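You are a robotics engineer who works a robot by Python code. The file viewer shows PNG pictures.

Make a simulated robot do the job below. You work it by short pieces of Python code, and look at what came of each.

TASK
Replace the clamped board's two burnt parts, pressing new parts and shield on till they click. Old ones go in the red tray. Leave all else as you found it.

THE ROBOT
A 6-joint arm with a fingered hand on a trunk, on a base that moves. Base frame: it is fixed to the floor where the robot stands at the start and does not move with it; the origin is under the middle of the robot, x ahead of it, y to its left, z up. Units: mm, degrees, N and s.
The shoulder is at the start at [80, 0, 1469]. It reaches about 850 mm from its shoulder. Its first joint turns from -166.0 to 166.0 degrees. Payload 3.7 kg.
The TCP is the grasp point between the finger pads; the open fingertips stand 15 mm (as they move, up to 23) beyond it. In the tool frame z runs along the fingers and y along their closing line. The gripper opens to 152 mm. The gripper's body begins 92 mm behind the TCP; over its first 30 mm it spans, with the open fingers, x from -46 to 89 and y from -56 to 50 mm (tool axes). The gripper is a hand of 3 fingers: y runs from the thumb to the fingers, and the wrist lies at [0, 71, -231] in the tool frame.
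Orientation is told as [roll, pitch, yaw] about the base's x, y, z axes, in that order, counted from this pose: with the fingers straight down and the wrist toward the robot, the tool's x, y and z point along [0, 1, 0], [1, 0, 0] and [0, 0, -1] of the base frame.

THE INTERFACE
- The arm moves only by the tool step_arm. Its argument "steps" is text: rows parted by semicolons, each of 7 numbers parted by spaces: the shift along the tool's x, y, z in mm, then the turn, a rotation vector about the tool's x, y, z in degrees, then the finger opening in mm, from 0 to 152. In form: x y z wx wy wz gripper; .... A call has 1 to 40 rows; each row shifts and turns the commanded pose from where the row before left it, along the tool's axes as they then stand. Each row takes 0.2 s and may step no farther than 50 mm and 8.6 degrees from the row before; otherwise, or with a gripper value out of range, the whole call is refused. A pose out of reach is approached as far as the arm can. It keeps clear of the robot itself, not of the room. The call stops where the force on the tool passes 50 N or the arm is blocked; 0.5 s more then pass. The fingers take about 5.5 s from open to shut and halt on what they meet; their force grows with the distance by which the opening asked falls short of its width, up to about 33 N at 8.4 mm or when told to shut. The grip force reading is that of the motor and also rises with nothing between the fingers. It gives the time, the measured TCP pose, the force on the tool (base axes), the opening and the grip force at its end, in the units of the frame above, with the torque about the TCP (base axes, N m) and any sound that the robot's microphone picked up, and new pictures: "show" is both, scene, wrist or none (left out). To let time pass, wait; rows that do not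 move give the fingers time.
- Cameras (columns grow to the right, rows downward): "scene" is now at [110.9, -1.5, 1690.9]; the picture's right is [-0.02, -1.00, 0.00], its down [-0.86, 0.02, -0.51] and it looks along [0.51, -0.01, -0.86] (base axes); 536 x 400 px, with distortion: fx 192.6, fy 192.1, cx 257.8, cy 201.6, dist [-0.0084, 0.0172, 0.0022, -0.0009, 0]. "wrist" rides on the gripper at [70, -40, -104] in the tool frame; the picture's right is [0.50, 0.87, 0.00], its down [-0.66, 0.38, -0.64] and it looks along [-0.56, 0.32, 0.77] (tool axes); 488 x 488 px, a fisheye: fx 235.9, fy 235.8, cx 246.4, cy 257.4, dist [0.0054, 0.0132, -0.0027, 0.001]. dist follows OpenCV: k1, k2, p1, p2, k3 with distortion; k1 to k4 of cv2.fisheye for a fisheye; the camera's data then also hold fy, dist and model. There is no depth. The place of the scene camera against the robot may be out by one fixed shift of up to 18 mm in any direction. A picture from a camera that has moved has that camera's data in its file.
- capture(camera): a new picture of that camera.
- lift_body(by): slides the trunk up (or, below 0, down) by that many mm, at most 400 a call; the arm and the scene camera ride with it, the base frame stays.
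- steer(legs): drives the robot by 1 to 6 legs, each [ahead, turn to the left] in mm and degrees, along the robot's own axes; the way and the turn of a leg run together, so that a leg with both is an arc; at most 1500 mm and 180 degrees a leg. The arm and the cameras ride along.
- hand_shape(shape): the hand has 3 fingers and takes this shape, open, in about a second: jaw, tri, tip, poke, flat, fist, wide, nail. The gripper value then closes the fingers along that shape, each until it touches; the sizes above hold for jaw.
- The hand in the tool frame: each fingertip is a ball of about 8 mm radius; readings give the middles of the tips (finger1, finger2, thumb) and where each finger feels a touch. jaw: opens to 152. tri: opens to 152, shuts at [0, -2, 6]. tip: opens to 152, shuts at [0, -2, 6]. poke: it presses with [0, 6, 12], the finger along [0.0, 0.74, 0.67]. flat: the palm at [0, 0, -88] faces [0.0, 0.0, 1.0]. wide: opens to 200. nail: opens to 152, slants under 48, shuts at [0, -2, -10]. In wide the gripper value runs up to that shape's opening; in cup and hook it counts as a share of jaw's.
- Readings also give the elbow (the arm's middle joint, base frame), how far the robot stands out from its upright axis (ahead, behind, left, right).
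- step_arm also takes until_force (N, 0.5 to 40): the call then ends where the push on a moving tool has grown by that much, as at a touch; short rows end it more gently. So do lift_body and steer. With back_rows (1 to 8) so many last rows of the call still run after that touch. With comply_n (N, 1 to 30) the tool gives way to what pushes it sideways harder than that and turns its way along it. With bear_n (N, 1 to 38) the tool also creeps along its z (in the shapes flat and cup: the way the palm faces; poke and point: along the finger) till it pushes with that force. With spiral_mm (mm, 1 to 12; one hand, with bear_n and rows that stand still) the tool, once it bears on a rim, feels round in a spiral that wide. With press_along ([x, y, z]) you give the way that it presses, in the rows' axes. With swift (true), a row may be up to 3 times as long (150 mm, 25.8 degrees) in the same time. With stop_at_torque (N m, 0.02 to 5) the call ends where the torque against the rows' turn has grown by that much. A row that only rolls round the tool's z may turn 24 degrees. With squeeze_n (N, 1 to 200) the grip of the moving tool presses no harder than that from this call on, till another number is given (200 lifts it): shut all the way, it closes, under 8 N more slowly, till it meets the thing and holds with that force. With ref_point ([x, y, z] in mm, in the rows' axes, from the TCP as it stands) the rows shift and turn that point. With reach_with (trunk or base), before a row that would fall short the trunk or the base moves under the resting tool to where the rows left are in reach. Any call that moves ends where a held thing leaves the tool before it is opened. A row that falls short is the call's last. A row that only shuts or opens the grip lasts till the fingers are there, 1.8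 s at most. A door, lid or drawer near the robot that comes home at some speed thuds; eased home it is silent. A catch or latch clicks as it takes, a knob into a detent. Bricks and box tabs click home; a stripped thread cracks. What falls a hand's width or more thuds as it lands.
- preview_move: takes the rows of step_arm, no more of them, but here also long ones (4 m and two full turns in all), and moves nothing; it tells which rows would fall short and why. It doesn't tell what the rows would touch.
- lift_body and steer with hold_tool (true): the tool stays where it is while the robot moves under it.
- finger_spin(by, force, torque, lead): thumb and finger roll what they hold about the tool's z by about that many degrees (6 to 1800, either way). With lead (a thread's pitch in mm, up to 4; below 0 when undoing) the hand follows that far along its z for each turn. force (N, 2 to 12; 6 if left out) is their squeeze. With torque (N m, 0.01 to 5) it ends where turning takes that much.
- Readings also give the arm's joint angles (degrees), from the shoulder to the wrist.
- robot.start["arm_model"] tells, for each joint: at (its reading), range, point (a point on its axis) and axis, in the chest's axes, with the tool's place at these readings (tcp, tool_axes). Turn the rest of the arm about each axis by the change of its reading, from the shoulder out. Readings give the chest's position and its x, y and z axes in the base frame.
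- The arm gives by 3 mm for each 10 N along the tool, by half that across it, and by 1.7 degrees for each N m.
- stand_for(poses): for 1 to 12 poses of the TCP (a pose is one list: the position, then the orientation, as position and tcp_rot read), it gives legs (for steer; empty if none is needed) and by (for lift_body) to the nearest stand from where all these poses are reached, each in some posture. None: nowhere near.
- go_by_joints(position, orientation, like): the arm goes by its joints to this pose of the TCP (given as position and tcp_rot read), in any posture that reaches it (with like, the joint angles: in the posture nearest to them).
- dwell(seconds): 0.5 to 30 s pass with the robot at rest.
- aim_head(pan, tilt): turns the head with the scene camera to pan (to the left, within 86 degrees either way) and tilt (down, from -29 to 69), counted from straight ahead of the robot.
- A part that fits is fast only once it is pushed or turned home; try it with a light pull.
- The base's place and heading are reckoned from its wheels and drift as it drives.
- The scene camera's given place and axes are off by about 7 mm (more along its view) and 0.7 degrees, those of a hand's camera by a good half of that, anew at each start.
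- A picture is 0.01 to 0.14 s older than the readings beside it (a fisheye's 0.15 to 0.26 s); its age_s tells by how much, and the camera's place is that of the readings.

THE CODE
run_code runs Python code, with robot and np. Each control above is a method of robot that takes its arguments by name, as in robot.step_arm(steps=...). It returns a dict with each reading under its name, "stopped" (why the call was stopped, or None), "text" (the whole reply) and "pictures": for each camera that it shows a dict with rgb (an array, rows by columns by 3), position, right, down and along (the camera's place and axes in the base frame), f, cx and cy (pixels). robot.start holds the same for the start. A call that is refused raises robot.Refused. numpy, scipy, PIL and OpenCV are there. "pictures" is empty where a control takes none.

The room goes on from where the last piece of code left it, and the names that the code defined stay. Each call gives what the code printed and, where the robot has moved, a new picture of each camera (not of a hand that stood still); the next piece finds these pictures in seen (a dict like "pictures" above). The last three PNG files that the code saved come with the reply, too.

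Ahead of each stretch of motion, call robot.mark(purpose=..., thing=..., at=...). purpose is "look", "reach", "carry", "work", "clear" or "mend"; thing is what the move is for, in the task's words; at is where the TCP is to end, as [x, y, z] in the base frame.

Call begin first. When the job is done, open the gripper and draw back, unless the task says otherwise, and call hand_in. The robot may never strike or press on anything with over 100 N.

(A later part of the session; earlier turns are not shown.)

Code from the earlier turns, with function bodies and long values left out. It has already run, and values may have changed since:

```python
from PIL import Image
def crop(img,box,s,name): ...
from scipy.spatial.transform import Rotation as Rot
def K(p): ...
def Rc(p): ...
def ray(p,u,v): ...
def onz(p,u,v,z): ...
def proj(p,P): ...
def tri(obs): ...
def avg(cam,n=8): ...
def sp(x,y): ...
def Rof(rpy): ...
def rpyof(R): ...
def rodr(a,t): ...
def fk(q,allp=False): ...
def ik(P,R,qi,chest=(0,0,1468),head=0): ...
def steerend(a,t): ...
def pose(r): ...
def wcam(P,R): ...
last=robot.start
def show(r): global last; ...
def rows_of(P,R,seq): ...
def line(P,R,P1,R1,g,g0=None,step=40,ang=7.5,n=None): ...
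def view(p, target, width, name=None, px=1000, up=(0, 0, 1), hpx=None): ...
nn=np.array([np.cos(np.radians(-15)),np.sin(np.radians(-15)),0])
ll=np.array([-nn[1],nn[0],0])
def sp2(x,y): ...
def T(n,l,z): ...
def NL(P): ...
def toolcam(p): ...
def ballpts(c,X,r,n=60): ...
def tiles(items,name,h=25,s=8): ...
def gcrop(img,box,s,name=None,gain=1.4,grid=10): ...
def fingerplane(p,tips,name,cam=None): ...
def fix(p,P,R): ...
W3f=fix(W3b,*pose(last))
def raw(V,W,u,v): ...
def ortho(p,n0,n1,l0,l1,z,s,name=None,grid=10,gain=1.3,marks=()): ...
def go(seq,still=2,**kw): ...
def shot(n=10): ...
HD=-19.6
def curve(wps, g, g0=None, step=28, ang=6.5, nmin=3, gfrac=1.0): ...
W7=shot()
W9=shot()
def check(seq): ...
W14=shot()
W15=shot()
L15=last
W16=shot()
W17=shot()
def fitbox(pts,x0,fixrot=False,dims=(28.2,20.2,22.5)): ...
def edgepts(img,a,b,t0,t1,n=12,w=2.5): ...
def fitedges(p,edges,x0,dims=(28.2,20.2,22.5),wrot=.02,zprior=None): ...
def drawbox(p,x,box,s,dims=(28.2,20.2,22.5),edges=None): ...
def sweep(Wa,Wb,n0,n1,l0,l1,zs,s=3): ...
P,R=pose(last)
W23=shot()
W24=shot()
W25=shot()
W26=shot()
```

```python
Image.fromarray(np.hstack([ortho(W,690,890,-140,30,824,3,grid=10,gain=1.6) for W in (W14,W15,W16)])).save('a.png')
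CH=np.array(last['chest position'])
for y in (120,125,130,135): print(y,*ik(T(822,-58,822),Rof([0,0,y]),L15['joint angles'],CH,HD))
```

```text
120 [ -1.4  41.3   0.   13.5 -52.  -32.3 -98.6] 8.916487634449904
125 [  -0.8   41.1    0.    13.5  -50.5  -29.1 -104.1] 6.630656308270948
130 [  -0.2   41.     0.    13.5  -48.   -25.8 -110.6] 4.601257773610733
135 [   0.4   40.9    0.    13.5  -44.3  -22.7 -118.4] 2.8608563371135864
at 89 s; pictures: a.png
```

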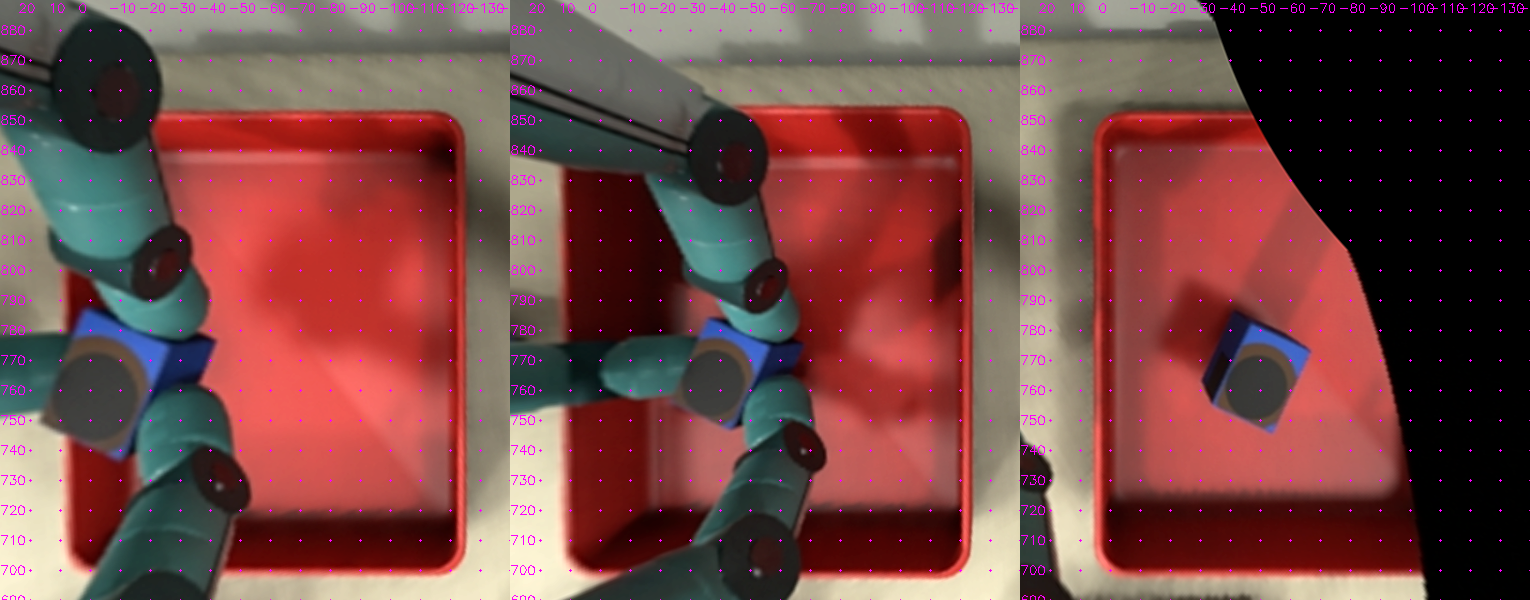

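```python
Rt=Rot.from_rotvec(-ll*np.radians(4)).as_matrix()@Rof([0,0,117]); print(Rt[:,2]@nn)
print(*ik(T(813,-62,826),Rt,L15['joint angles'],CH,HD))
seq=curve([(T(595,215,884),Rof([0,0,86])),(T(650,100,902),Rof([0,0,106])),(T(760,10,900),Rof([0,0,116])),(T(808,-52,880),Rt),(T(813,-62,845),Rt)],0,step=26)
assert check(seq+[(T(813,-62,827),Rt,0)])<1
robot.mark(purpose='carry',thing='burnt fuse',at=T(813,-62,830).tolist())
go(seq,still=2)
W27=shot(); gcrop(W27['rgb'],(120,100,380,330),5,'a.png',gain=1.7);
```

```text
0.06975647374412529
[  -1.2   33.6    0.    28.9  -47.2  -37.7 -102.3] 1.5711986286098622e-13
worst 0.0 [ -53.4    5.5    0.    29.9  -46.6 -113.1 -120.5] [ -1.2  33.2   0.   92.  -28.4 -38.1 -47.9]
stopped: None | time_s: 94.2 | position: [769.8, -271.5, 845.1] | tcp_rot: [-2.8, 2.6, 117.1] | ft_force: [0.4, 0.2, 0.0] | mean force: [0.22, 0.03, -0.55] | ft_torque: [0.0, 0.0, 0.01] | gripper_width: 11.7 | gripper_force: 20.1 | shape: jaw | fingertips: [[9.0, 4.5, 4.4], [-8.9, 5.5, 5.2], [0.2, -7.3, 3.2]] | touch: [[3.2, 5.6, 10.4], [-5.0, 7.5, 10.6], [0.3, -3.0, 5.4]] | joint angles: [-1.4, 29.7, 0.0, 41.5, -40.3, -44.1, -111.5] | joints allow a turn about the tool's z of: [20.0, -30.0] | robot x, y, heading: [233.4, -37.8, -19.6] | chest position: [234.8, -39.7, 1469.6]
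NL [813.8 -63.  845.1]
at 94 s; pictures: scene, wrist, a.png
```

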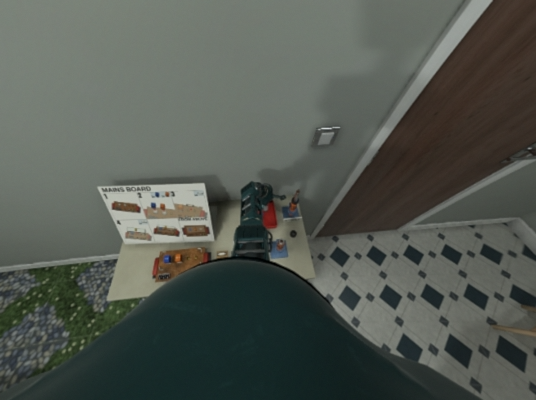

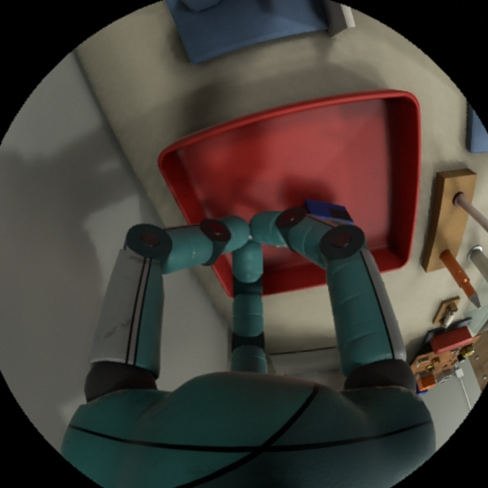

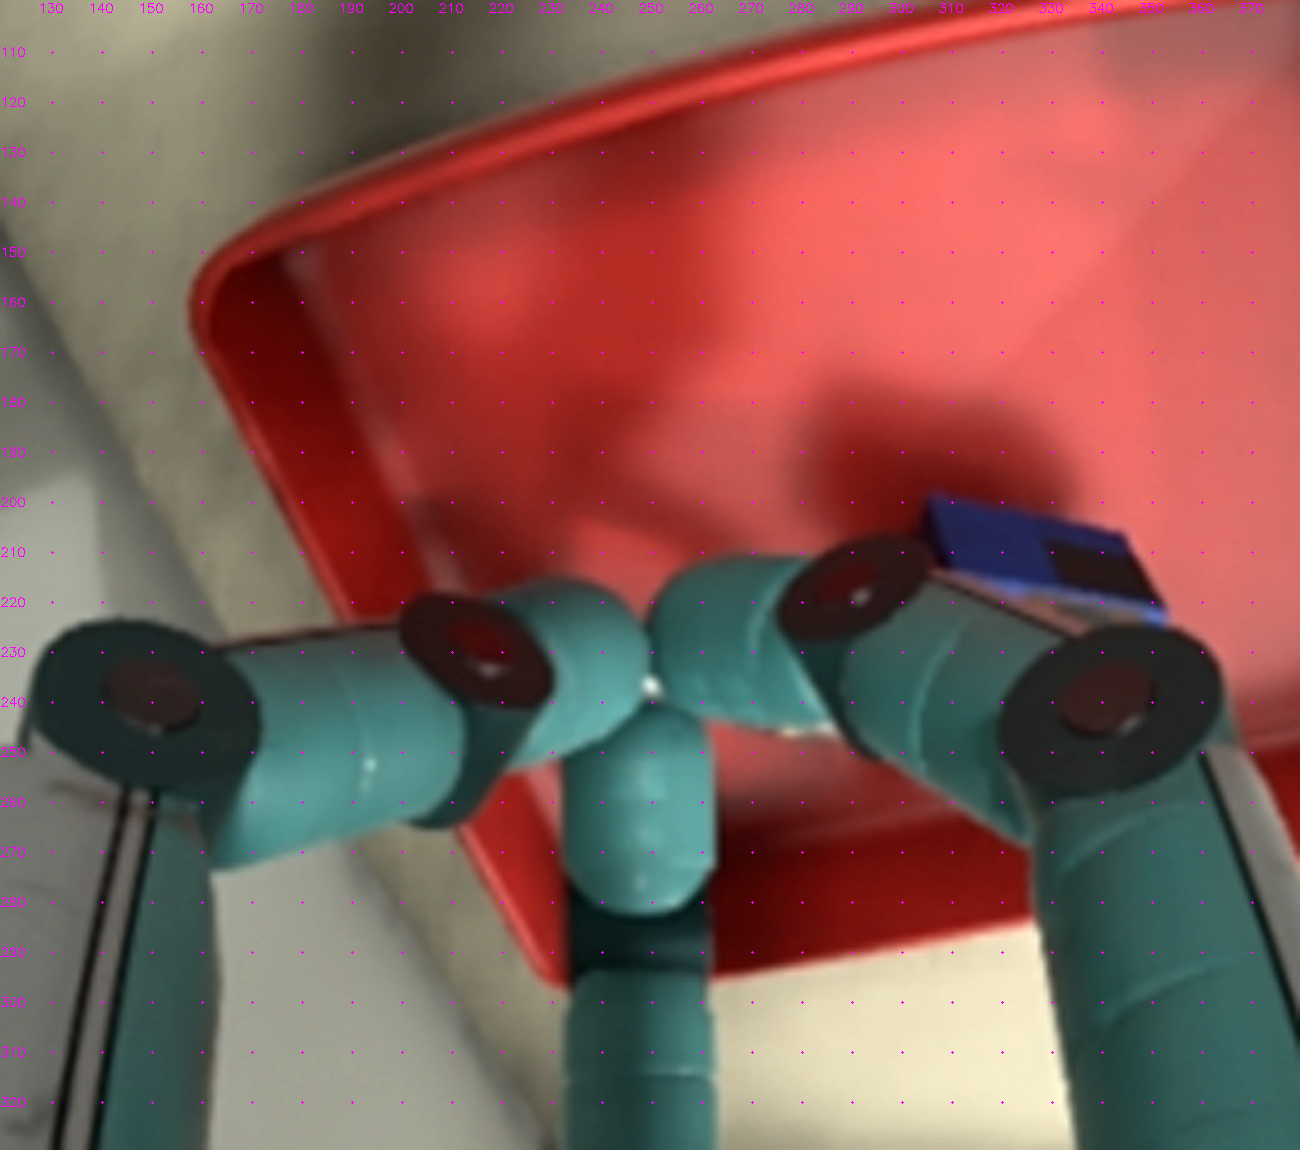

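```python
P,R=pose(last)
go(line(P,R,P+[0,0,-13],R,0,n=4),still=0,until_force=2)
robot.mark(purpose='clear',thing='burnt fuse',at=T(808,-55,880).tolist())
show(robot.step_arm(steps='0 0 0 0 0 0 20; 0 0 0 0 0 0 20'))
P,R=pose(last)
go(curve([(T(812,-61,858),R),(T(802,-45,885),Rof([0,0,121]))],28,g0=20,step=14),still=3)
W28=shot(); gcrop(W28['rgb'],(120,60,420,330),4,'a.png',gain=1.7,grid=20);
```

```text
stopped: None | time_s: 95.5 | position: [770.0, -270.6, 832.9] | tcp_rot: [-2.8, 2.6, 117.1] | ft_force: [-0.3, -1.2, -0.3] | ft_torque: [0.02, -0.01, -0.01] | gripper_width: 11.8 | gripper_force: 19.6 | shape: jaw | fingertips: [[9.0, 4.5, 4.4], [-8.9, 5.5, 5.2], [0.2, -7.3, 3.2]] | touch: [[3.9, 7.1, 10.8], [-5.3, 7.1, 11.1], [0.1, -3.5, 5.2]] | joint angles: [-1.4, 32.3, 0.0, 33.3, -44.4, -40.0, -106.0] | joints allow a turn about the tool's z of: [10.0, -30.0] | robot x, y, heading: [233.5, -37.8, -19.6] | chest position: [234.7, -39.7, 1469.6]
NL [813.8 -62.1 832.9]
stopped: None | time_s: 96.6 | position: [769.7, -270.4, 832.8] | tcp_rot: [-2.7, 2.6, 117.1] | ft_force: [-0.2, -0.2, -0.1] | mean force: [-0.12, 0.05, 0.0] | ft_torque: [-0.01, 0.01, -0.01] | gripper_width: 20.1 | gripper_force: 0.1 | shape: jaw | fingertips: [[15.1, 9.2, 6.3], [-14.6, 8.8, 5.6], [-0.8, -17.2, 6.5]] | joint angles: [-1.4, 32.3, 0.0, 33.4, -44.4, -40.0, -106.0] | joints allow a turn about the tool's z of: [10.0, -30.0] | robot x, y, heading: [233.5, -37.8, -19.6] | chest position: [234.6, -39.7, 1469.6]
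stopped: None | time_s: 98.5 | position: [761.8, -251.7, 885.4] | tcp_rot: [-0.5, 0.2, 120.8] | ft_force: [-0.1, -0.4, 0.1] | mean force: [0.06, 0.03, 0.22] | ft_torque: [-0.01, 0.01, -0.04] | gripper_width: 28.2 | gripper_force: 0.1 | shape: jaw | fingertips: [[19.1, 11.4, 5.5], [-19.6, 10.7, 6.3], [-0.1, -22.7, 5.6]] | joint angles: [-3.0, 25.2, 0.0, 59.3, -31.1, -56.6, -126.5] | joints allow a turn about the tool's z of: [50.0, -30.0] | robot x, y, heading: [233.5, -37.8, -19.6] | chest position: [234.7, -39.7, 1469.6]
NL [801.  -46.  885.4]
at 99 s; pictures: scene, wrist, a.png
```

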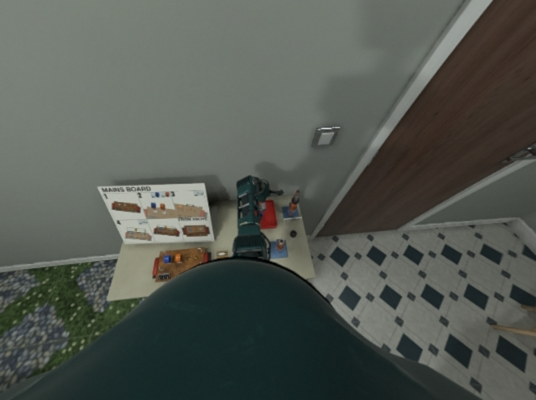

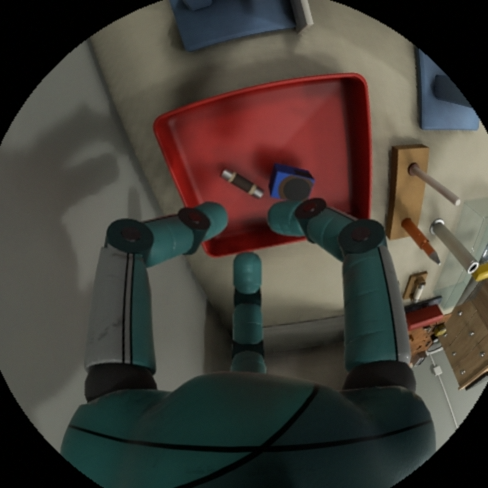

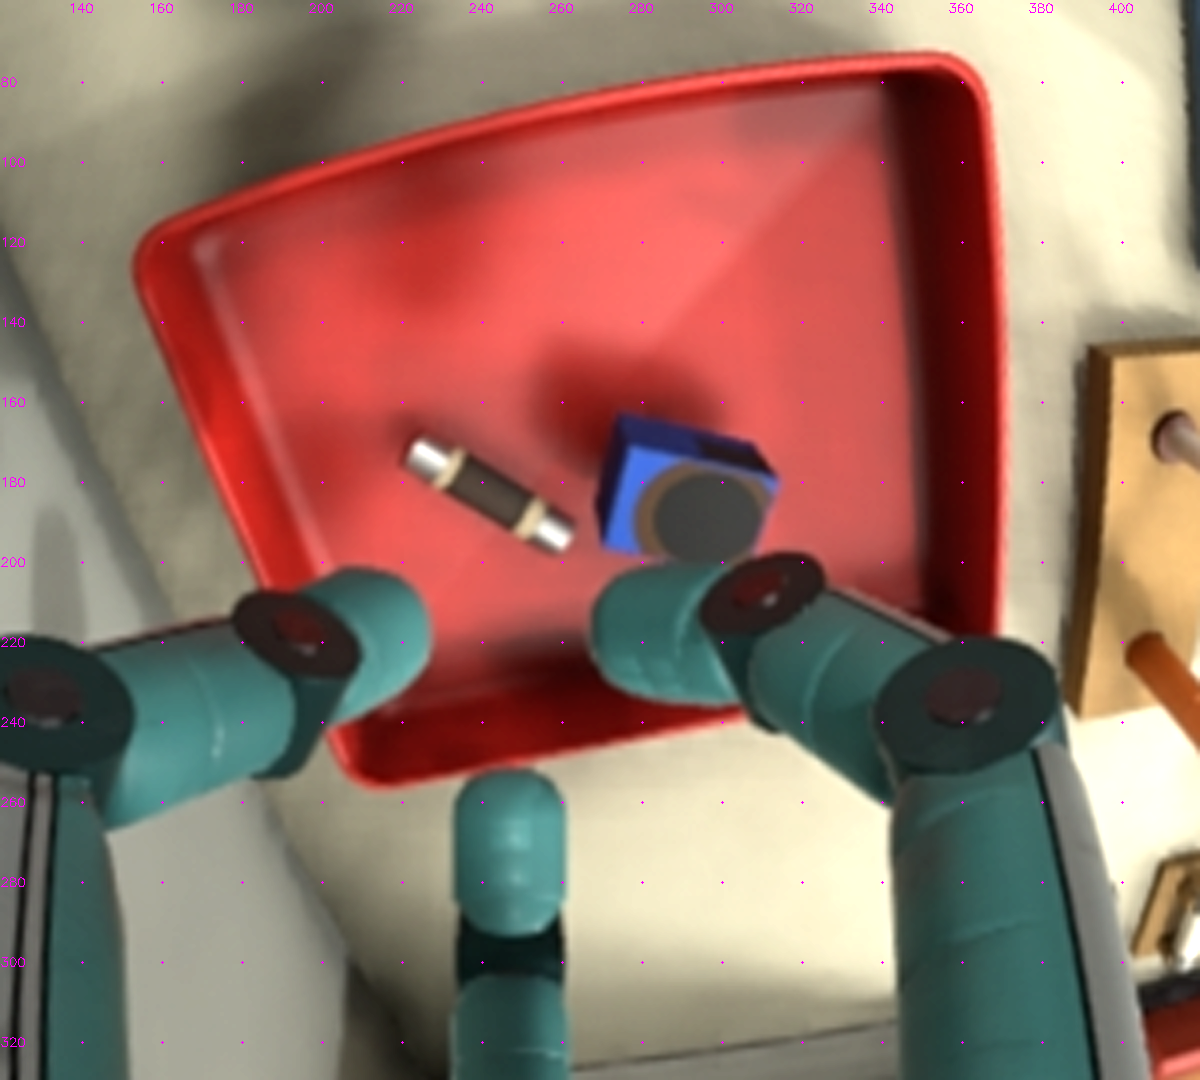

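```python
print('orange tool',NL(tri([(W28,439,263),(W17,447,324)])[0]),'white',NL(tri([(W28,460,202),(W14,417,267)])[0]),'vial',NL(tri([(W28,471,267),(W7,185.3,102.5)])[0]))
def handspheres(g):
    rt=g/2+8; S=[]
    for e in ((0,-1),(.866,.5),(-.866,.5)):
        for r_,z_,rad in ((rt,6,9),(rt+15,-12,10),(52,-25,10),(64,-38,12),(52,-65,12)): S.append((e[0]*r_,e[1]*r_,z_,rad))
    S+=[(0,0,-125,55),(70,-40,-108,22),(0,30,-180,50),(0,71,-231,55),(0,116,-284,55)]
    return np.array(S)
POSTS=[(591,47,898,11),(652,27,890,7),(650,-31,900,6),(590,-104,965,25),(770,-190,1070,25)]
def clear(seq):
    m={}
    for P,R,g in seq:
        S=handspheres(g); X=P+S[:,:3]@R.T; X=np.c_[X@nn,X@ll,X[:,2]]
        for i,(a,b,zt,rad) in enumerate(POSTS):
            d=np.hypot(np.maximum(np.hypot(X[:,0]-a,X[:,1]-b)-rad,0),np.maximum(X[:,2]-zt,0))-S[:,3]; m[i]=min(m.get(i,1e9),d.min())
        o=np.array([667,183,803.]); u=np.array([.06,1,0]); u/=np.linalg.norm(u); v=np.array([145,-8,275.]); Lv=np.linalg.norm(v); v/=Lv
        Y=X-o; C_=np.outer(np.clip(Y@u,0,430),u)+np.outer(np.clip(Y@v,0,Lv),v); m['poster']=min(m.get('poster',1e9),(np.linalg.norm(Y-C_,axis=1)-S[:,3]).min())
    print({k:round(float(v)) for k,v in m.items()}); return min(m.values())
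def lean(a,yaw=165): return Rot.from_rotvec(ll*np.radians(a)).as_matrix()@Rof([0,0,yaw])
RF=lean(22); print(RF[:,2]@nn,rpyof(RF))
seq=curve([(T(735,35,915),lean(2,132)),(T(640,115,910),lean(12,153)),(T(602,144,875),lean(21,164)),(T(599.4,146.3,846),RF)],28)
full=seq+[(T(599.4,146.3,825),RF,28)]
assert check(full)<1 and clear(full)>10
robot.mark(purpose='reach',thing='new fuse',at=T(599.4,146.3,825.3).tolist())
go(seq,still=3)
W29=shot(); gcrop(W29['rgb'],(170,150,330,310),6,'a.png',gain=1.5)
Image.fromarray(np.hstack([ortho(W,578,622,115,180,813.3,10,grid=5) for W in (W26,W29)])).save('b.png')
```

```text
orange tool [646.8  20.8 874. ] white [631.1 -30.4 862. ] vial [589.8  44.9 870.5]
-0.374606593415912 [  0. -22. 165.]
worst 0.0 [ -27.9    4.1    0.    63.6  -30.2  -79.3 -155.3] [  -3.7   23.2    0.    97.1   -7.4  -58.6 -128.1]
{0: 21, 1: 30, 2: 56, 3: 104, 4: 27, 'poster': 25}
stopped: None | time_s: 102.4 | position: [617.3, -12.5, 846.4] | tcp_rot: [0.3, -22.1, 164.7] | ft_force: [0.6, 0.6, -0.9] | mean force: [0.23, 0.37, -0.29] | ft_torque: [0.03, -0.03, 0.01] | gripper_width: 28.2 | gripper_force: 0.0 | shape: jaw | fingertips: [[19.1, 11.4, 5.5], [-19.6, 10.7, 6.3], [-0.1, -22.7, 5.6]] | joint angles: [-28.2, 6.4, 0.0, 80.9, -7.7, -71.1, -155.1] | joints allow a turn about the tool's z of: [110.0, -10.0] | robot x, y, heading: [233.4, -37.8, -19.6] | chest position: [234.5, -39.6, 1469.6]
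NL [599.5 147.7 846.4]
at 102 s; pictures: scene, wrist, a.png, b.png
```

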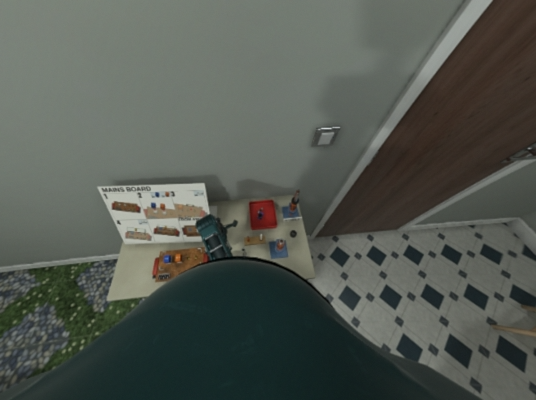

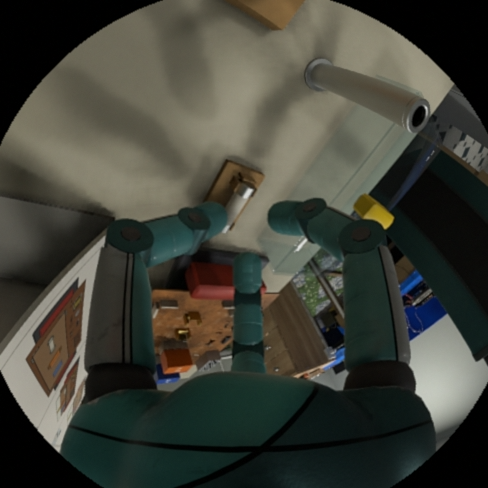

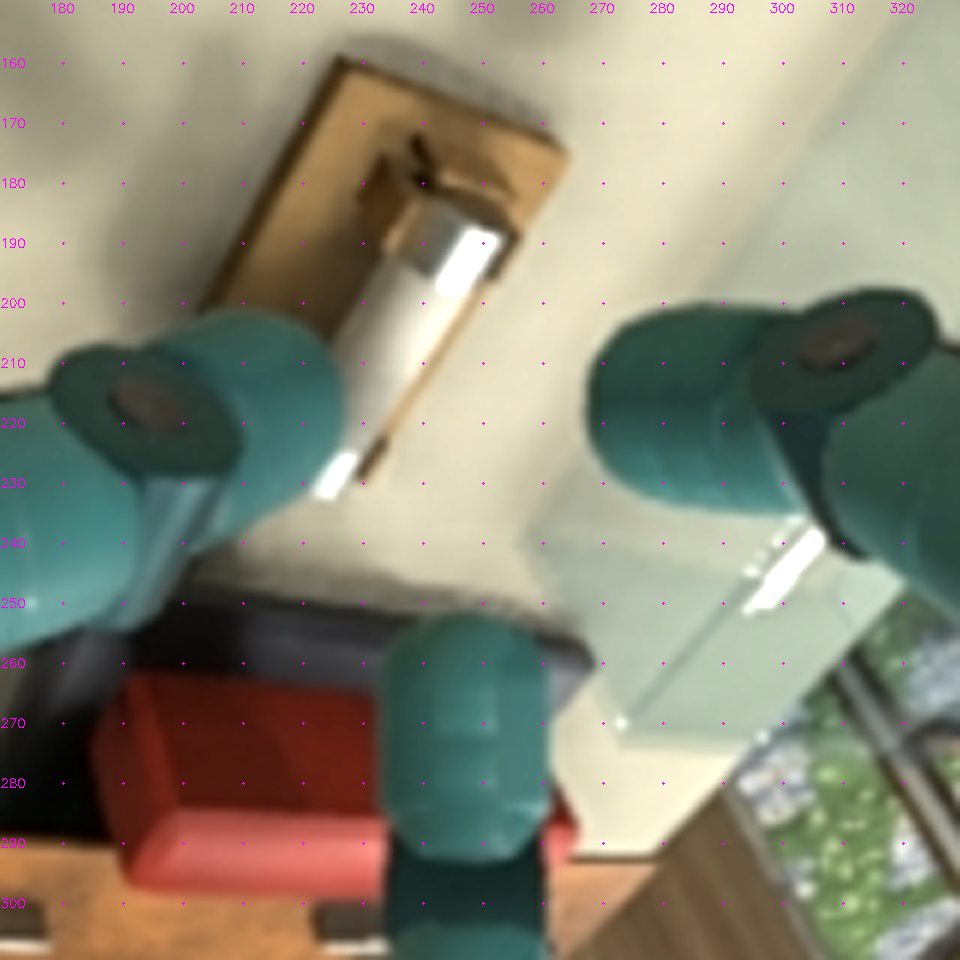

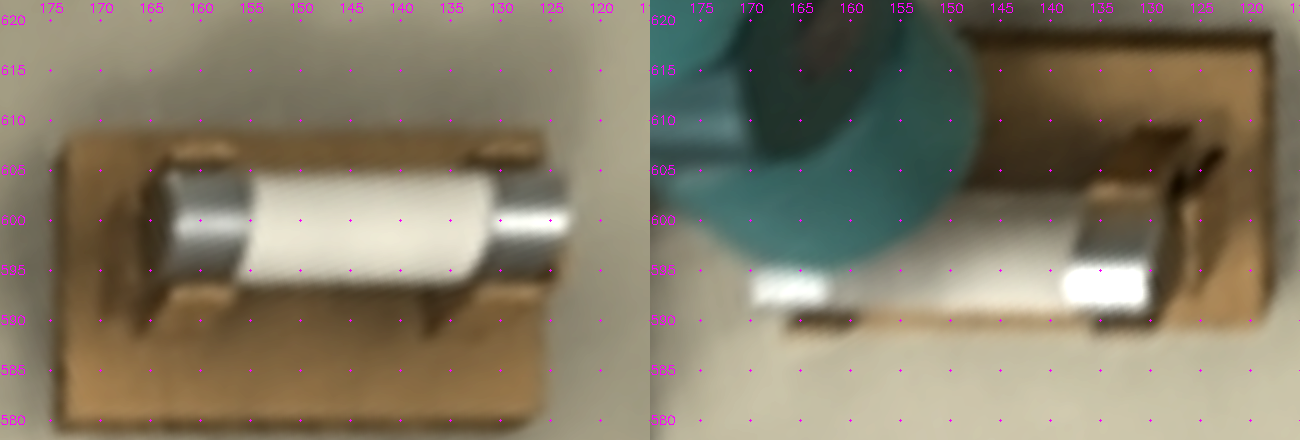

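```python
P,R=pose(last)
robot.mark(purpose='reach',thing='new fuse',at=T(598.7,146.5,827).tolist())
go(curve([(T(598.7,146.5,826.6),R)],28,step=7),still=2,until_force=3)
W30=shot(); gcrop(W30['rgb'],(180,170,320,300),7,'a.png',gain=1.5);
```

```text
stopped: None | time_s: 103.8 | position: [617.8, -14.1, 827.3] | tcp_rot: [0.3, -22.1, 164.7] | ft_force: [0.4, -0.9, 0.8] | mean force: [-0.05, -0.06, 0.32] | ft_torque: [-0.01, 0.0, 0.0] | gripper_width: 28.3 | gripper_force: 0.1 | shape: jaw | fingertips: [[19.1, 11.4, 5.5], [-19.6, 10.7, 6.3], [-0.1, -22.7, 5.6]] | joint angles: [-27.9, 7.1, 0.0, 75.7, -7.9, -66.6, -154.7] | joints allow a turn about the tool's z of: [90.0, -10.0] | robot x, y, heading: [233.5, -37.8, -19.6] | chest position: [234.6, -39.6, 1469.6]
NL [600.4 146.3 827.3]
at 104 s; pictures: scene, wrist, a.png
```

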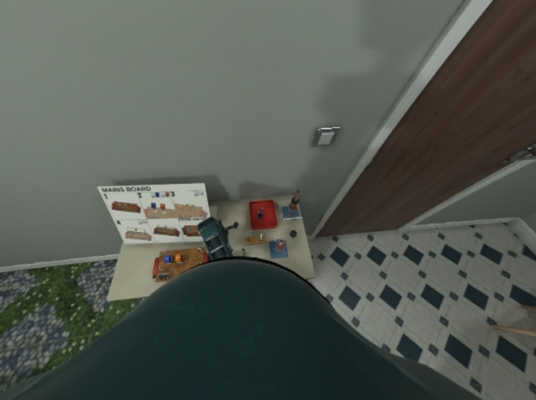

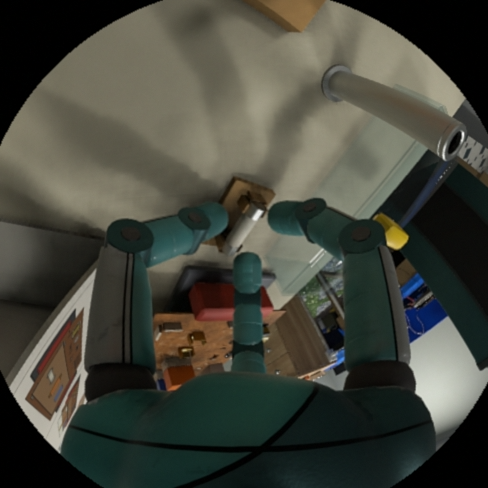

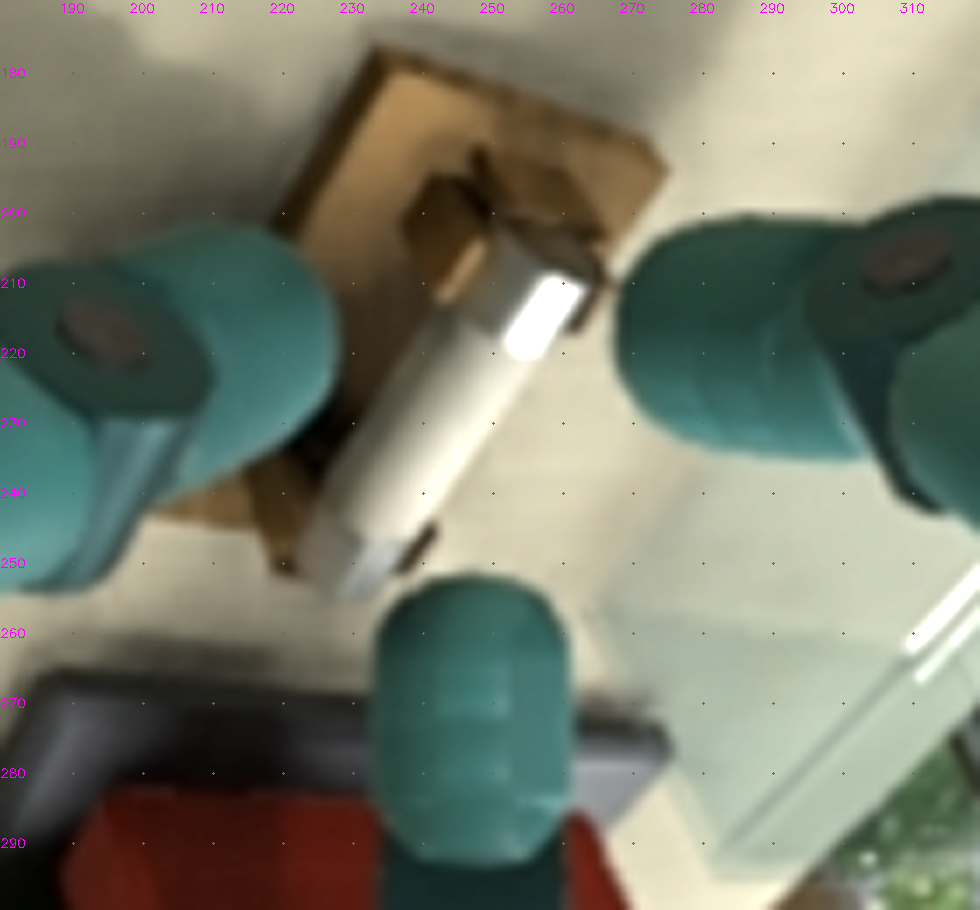

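```python
P,R=pose(last); d=R.T@T(-1.4,0.2,-0.6)
robot.mark(purpose='work',thing='new fuse',at=T(599,146.5,826.8).tolist())
show(robot.step_arm(steps=f'{d[0]:.2f} {d[1]:.2f} {d[2]:.2f} 0 0 0 0; '+'; '.join(['0 0 0 0 0 0 0']*8),squeeze_n=7))
W31=shot(); print(NL(W31['P'])); gcrop(W31['rgb'],(180,170,320,300),7,'a.png',gain=1.5);
```

```text
stopped: None | time_s: 105.7 | position: [614.1, -12.4, 828.9] | tcp_rot: [0.4, -22.0, 164.7] | ft_force: [-2.7, -0.3, 9.0] | mean force: [-1.32, -0.57, 7.31] | ft_torque: [-0.09, -0.05, -0.08] | gripper_width: 11.3 | gripper_force: 6.8 | shape: jaw | fingertips: [[8.7, 4.4, 7.6], [-5.8, 3.0, 4.7], [-0.2, -21.4, 7.2]] | touch: [[10.1, 1.0, 14.0], [-4.7, -0.8, 10.1], [0.4, -24.8, 16.3]] | joint angles: [-28.1, 6.8, 0.0, 76.3, -8.1, -67.0, -154.3] | joints allow a turn about the tool's z of: [90.0, -10.0] | robot x, y, heading: [233.4, -37.8, -19.6] | chest position: [231.3, -39.0, 1470.1]
[596.4 147.  828.9]
at 106 s; pictures: scene, wrist, a.png
```

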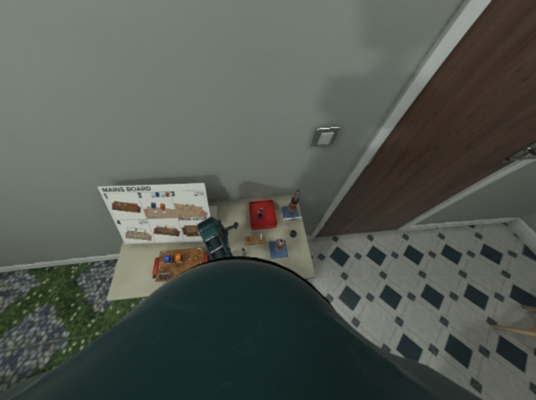

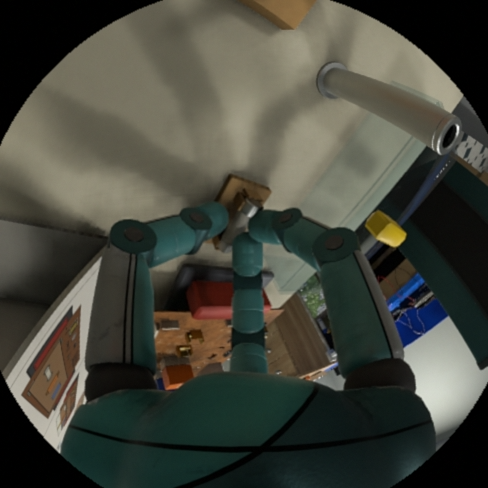

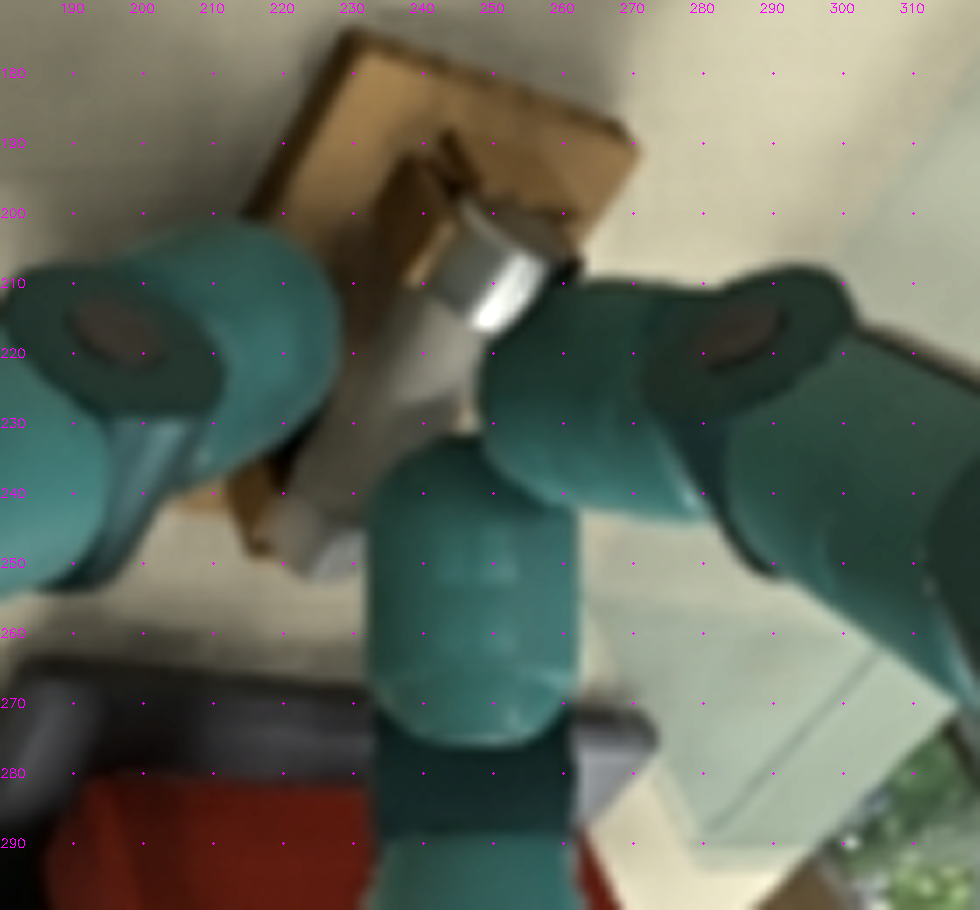

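```python
robot.mark(purpose='mend',thing='new fuse',at=T(598.7,146.5,828.2).tolist())
P,R=pose(last); R2=lean(17.5); d=R.T@T(-0.2,0,1.7); w=np.degrees(Rot.from_matrix(R.T@R2).as_rotvec())
show(robot.step_arm(steps=' '.join(f'{x:.2f}' for x in (*d,*w))+' 24; '+'; '.join(['0 0 0 0 0 0 24']*5)))
W32=shot(); P,R=pose(last); print(NL(P),[NL(P+R@np.array(t)) for t in last['fingertips']]); gcrop(W32['rgb'],(180,170,320,300),7,'a.png',gain=1.5);
Image.fromarray(np.hstack([ortho(W,578,622,115,180,815.2,10,grid=5) for W in (W30,W32)])).save('b.png')
```

```text
stopped: None | time_s: 107.0 | position: [615.1, -13.4, 826.8] | tcp_rot: [-0.3, -17.8, 164.9] | ft_force: [0.7, 0.2, 0.8] | mean force: [-0.18, -0.03, 0.6] | ft_torque: [-0.01, -0.06, -0.01] | gripper_width: 25.1 | gripper_force: 0.0 | shape: jaw | fingertips: [[17.2, 10.4, 5.5], [-17.7, 11.0, 6.0], [-0.6, -20.4, 6.1]] | joint angles: [-29.0, 3.5, 0.0, 80.6, -9.6, -64.0, -152.9] | joints allow a turn about the tool's z of: [110.0, -10.0] | robot x, y, heading: [233.5, -37.8, -19.6] | chest position: [233.5, -38.0, 1470.1]
[597.6 146.3 826.8] [array([586. , 129.1, 824.7]), array([585.4, 164. , 824.5]), array([615.2, 146.9, 814.8])]
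at 107 s; pictures: scene, wrist, a.png, b.png
```

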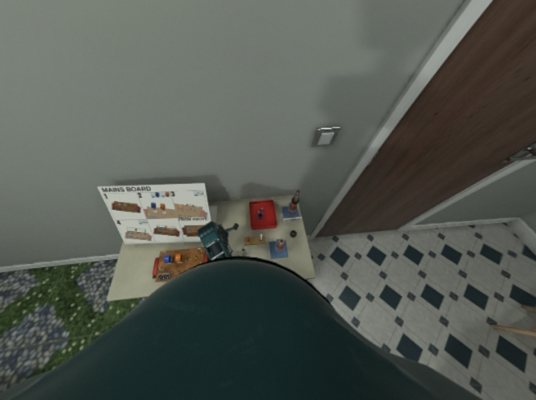

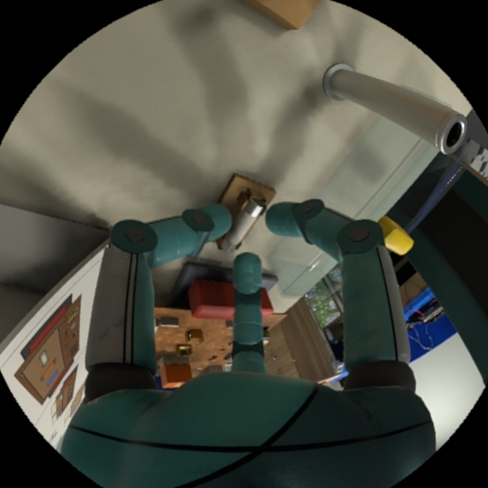

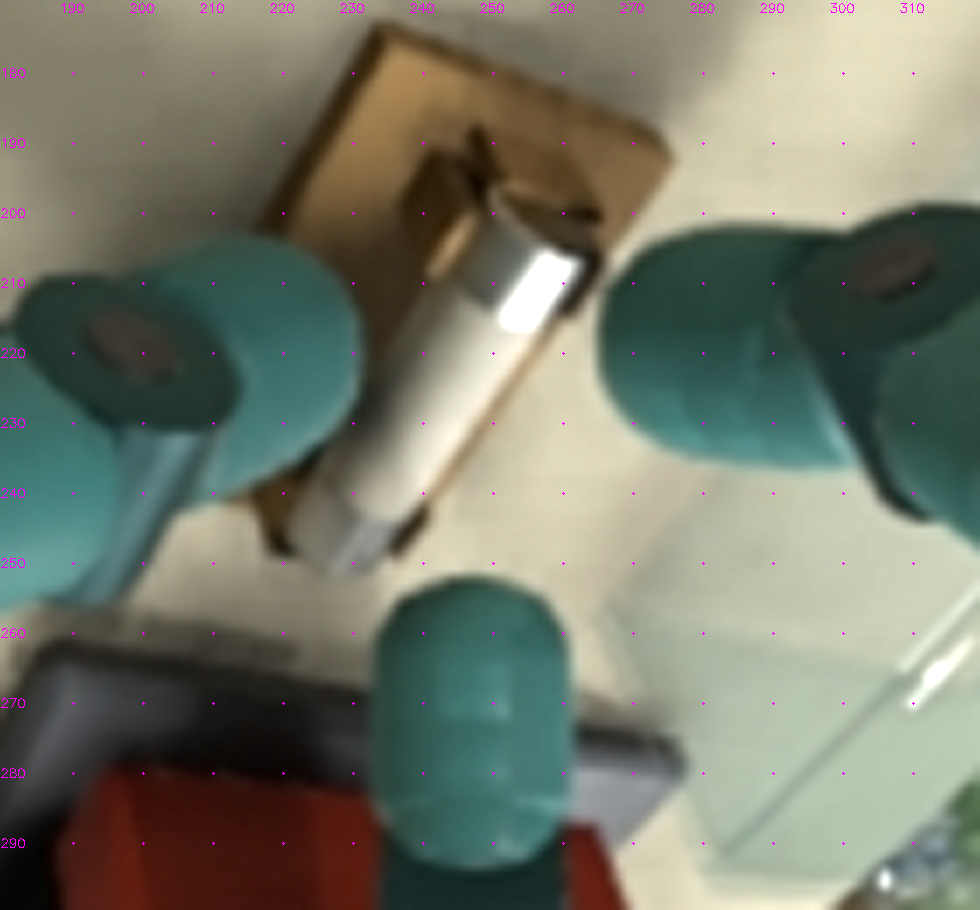

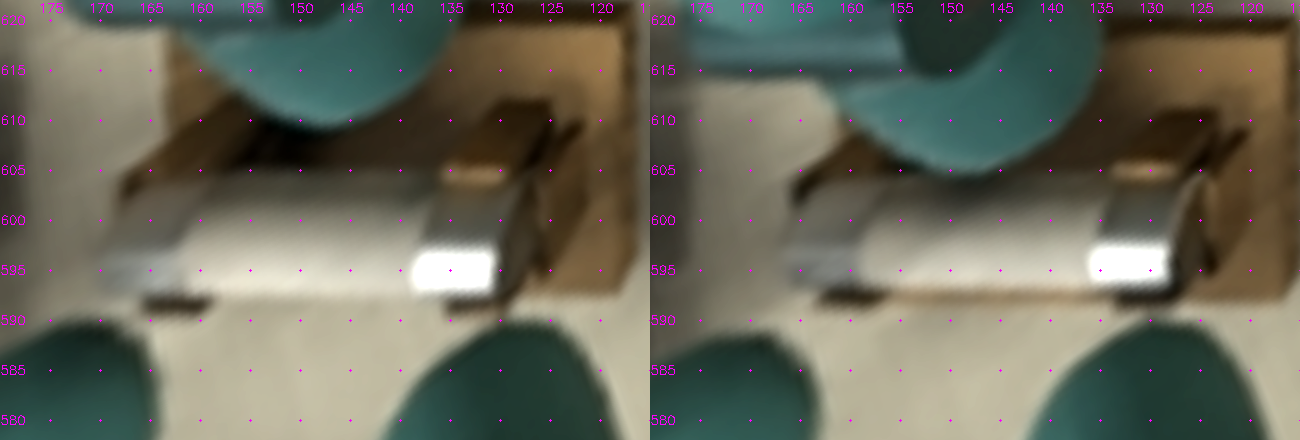

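```python
def nudge(dn,dl,dz,g,still=3,**kw):
    P,R=pose(last); d=R.T@T(dn,dl,dz)
    r=show(robot.step_arm(steps=' '.join(f'{x:.2f}' for x in d)+f' 0 0 0 {g}'+f'; 0 0 0 0 0 0 {g}'*still,**kw))
    P,R=pose(last); print('TCP',NL(P),[NL(P+R@np.array(t)) for t in last['fingertips']]); return NL(P)
c=nudge(1.0,-2,2,25)
if 827.8<c[2]<829.8:
    nudge(0,0,0,0,still=6,squeeze_n=7)
W33=shot(); gcrop(W33['rgb'],(180,170,320,300),7,'a.png',gain=1.5);
```

```text
stopped: None | time_s: 107.9 | position: [614.7, -15.4, 829.8] | tcp_rot: [-0.3, -17.8, 164.9] | ft_force: [-0.6, -0.3, 0.2] | mean force: [0.39, -0.12, 0.14] | ft_torque: [0.01, -0.03, -0.02] | gripper_width: 25.7 | gripper_force: 0.1 | shape: jaw | fingertips: [[17.2, 10.4, 5.5], [-17.8, 9.6, 5.6], [0.3, -20.5, 5.7]] | joint angles: [-28.6, 3.4, 0.0, 81.2, -9.4, -64.3, -153.4] | joints allow a turn about the tool's z of: [110.0, -10.0] | robot x, y, heading: [233.4, -37.8, -19.6] | chest position: [233.6, -37.9, 1470.1]
TCP [597.7 144.2 829.8] [array([586.1, 127.1, 827.7]), array([586.9, 162.1, 827.5]), array([615.5, 143.9, 818.1])]
at 108 s; pictures: scene, wrist, a.png
```

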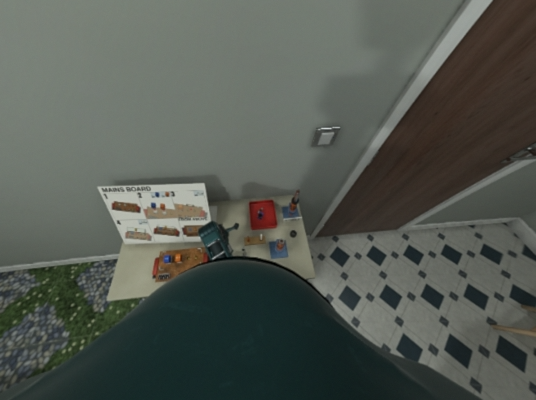

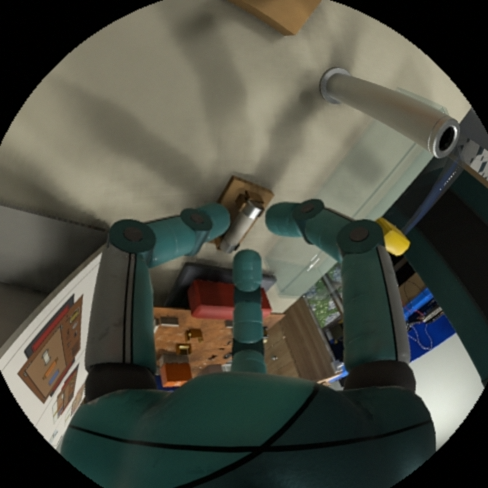

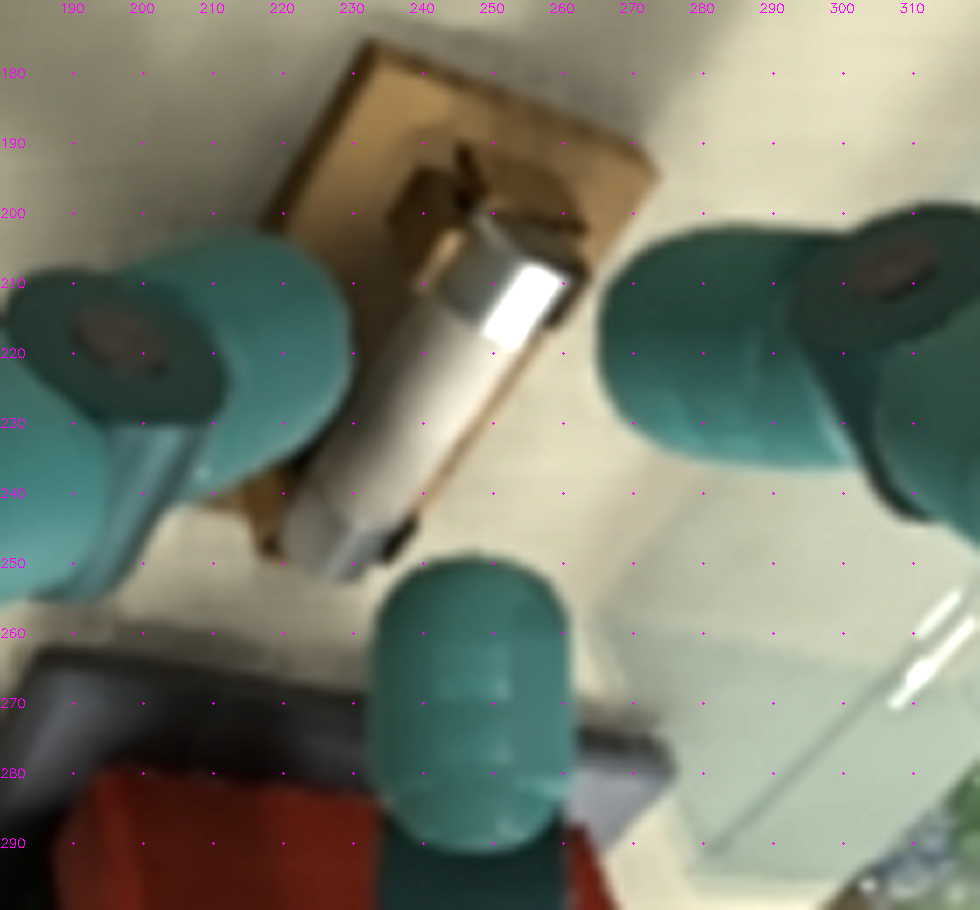

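```python
c=nudge(0.8,0,-1.5,0,still=8,squeeze_n=7)
W34=shot(); gcrop(W34['rgb'],(180,170,320,300),7,'a.png',gain=1.5);
```

```text
stopped: None | time_s: 109.8 | position: [614.8, -14.4, 829.2] | tcp_rot: [-0.5, -18.1, 165.2] | ft_force: [-3.5, 2.2, 3.3] | mean force: [-2.86, 1.85, 3.91] | ft_torque: [0.06, 0.05, 0.12] | gripper_width: 8.2 | gripper_force: 4.7 | shape: jaw | fingertips: [[9.4, 5.9, 4.4], [-9.9, 6.3, 7.8], [0.1, -12.1, 5.9]] | touch: [[11.1, 1.4, 13.5], [-13.0, 3.1, 14.6], [-0.2, -8.6, 9.4]] | joint angles: [-28.5, 3.7, 0.0, 80.7, -9.2, -64.2, -153.7] | joints allow a turn about the tool's z of: [110.0, -10.0] | robot x, y, heading: [233.4, -37.8, -19.6] | chest position: [232.2, -38.3, 1469.8]
TCP [597.6 145.2 829.2] [array([590.6, 135.8, 826.8]), array([589.2, 155.2, 823.8]), array([607.2, 145.2, 819.8])]
at 110 s; pictures: scene, wrist, a.png
```

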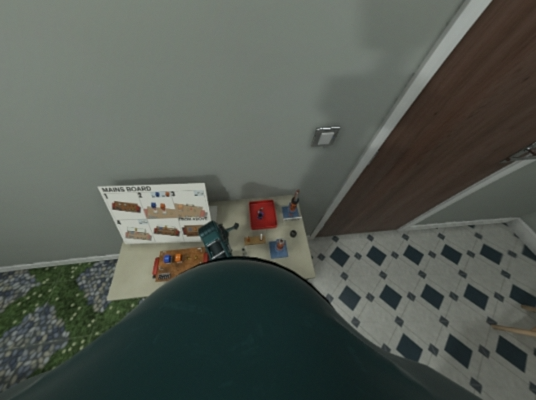

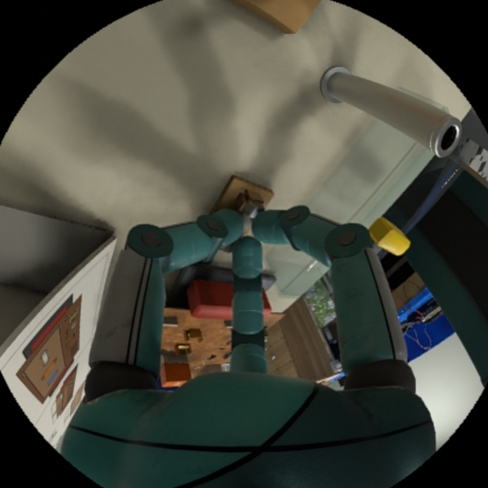

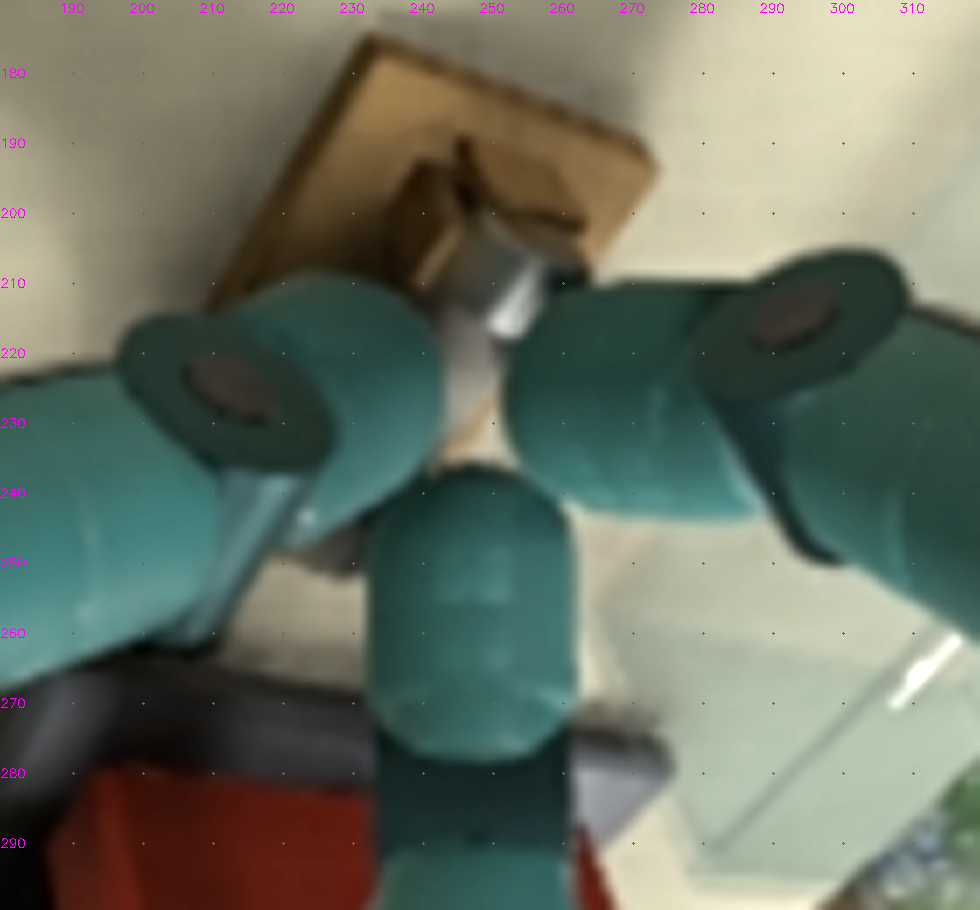

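```python
robot.mark(purpose='work',thing='new fuse',at=T(598,145,834).tolist())
nudge(0,0,0,0,still=4,squeeze_n=11)
P,R=pose(last); d=R.T@T(0,0,1.2)
show(robot.step_arm(steps='; '.join([' '.join(f'{x:.2f}' for x in d)+' 0 0 0 0']*5+['0 0 0 0 0 0 0']*4)))
W35=shot(); P,R=pose(last); print(NL(P)); Image.fromarray(np.hstack([gcrop(W['rgb'],(195,170,305,290),6,gain=1.7) for W in (W34,W35)])).save('a.png')
```

```text
stopped: None | time_s: 110.9 | position: [614.8, -14.4, 829.2] | tcp_rot: [-0.5, -18.1, 165.2] | ft_force: [-3.5, 2.4, 4.1] | mean force: [-3.98, 2.31, 4.1] | ft_torque: [-0.04, 0.02, 0.13] | gripper_width: 8.2 | gripper_force: 5.1 | shape: jaw | fingertips: [[9.4, 5.9, 4.4], [-9.9, 6.3, 7.8], [0.1, -12.1, 5.9]] | touch: [[10.7, 1.3, 12.9], [-13.0, 1.6, 14.0], [0.1, -8.1, 10.4]] | joint angles: [-28.5, 3.6, 0.0, 80.7, -9.2, -64.2, -153.7] | joints allow a turn about the tool's z of: [110.0, -10.0] | robot x, y, heading: [233.5, -37.8, -19.6] | chest position: [232.2, -38.4, 1469.8]
TCP [597.6 145.2 829.2] [array([590.6, 135.8, 826.8]), array([589.2, 155.2, 823.8]), array([607.2, 145.2, 819.8])]
stopped: None | time_s: 113.2 | position: [615.9, -16.0, 834.0] | tcp_rot: [-0.4, -17.8, 165.0] | ft_force: [-1.1, 0.3, 1.8] | mean force: [-0.76, 0.44, 1.78] | ft_torque: [0.01, 0.03, 0.01] | gripper_width: 0.8 | gripper_force: 6.8 | shape: jaw | fingertips: [[7.6, 4.1, 7.6], [-5.6, 4.7, 6.6], [0.2, -11.1, 5.7]] | touch: [None, [-5.2, 1.4, 12.2], None] | joint angles: [-28.4, 3.3, 0.0, 82.2, -9.3, -65.3, -153.8] | joints allow a turn about the tool's z of: [120.0, -10.0] | robot x, y, heading: [233.4, -37.8, -19.6] | chest position: [233.3, -38.9, 1469.8]
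[599.1 144.  834. ]
at 113 s; pictures: scene, wrist, a.png
```

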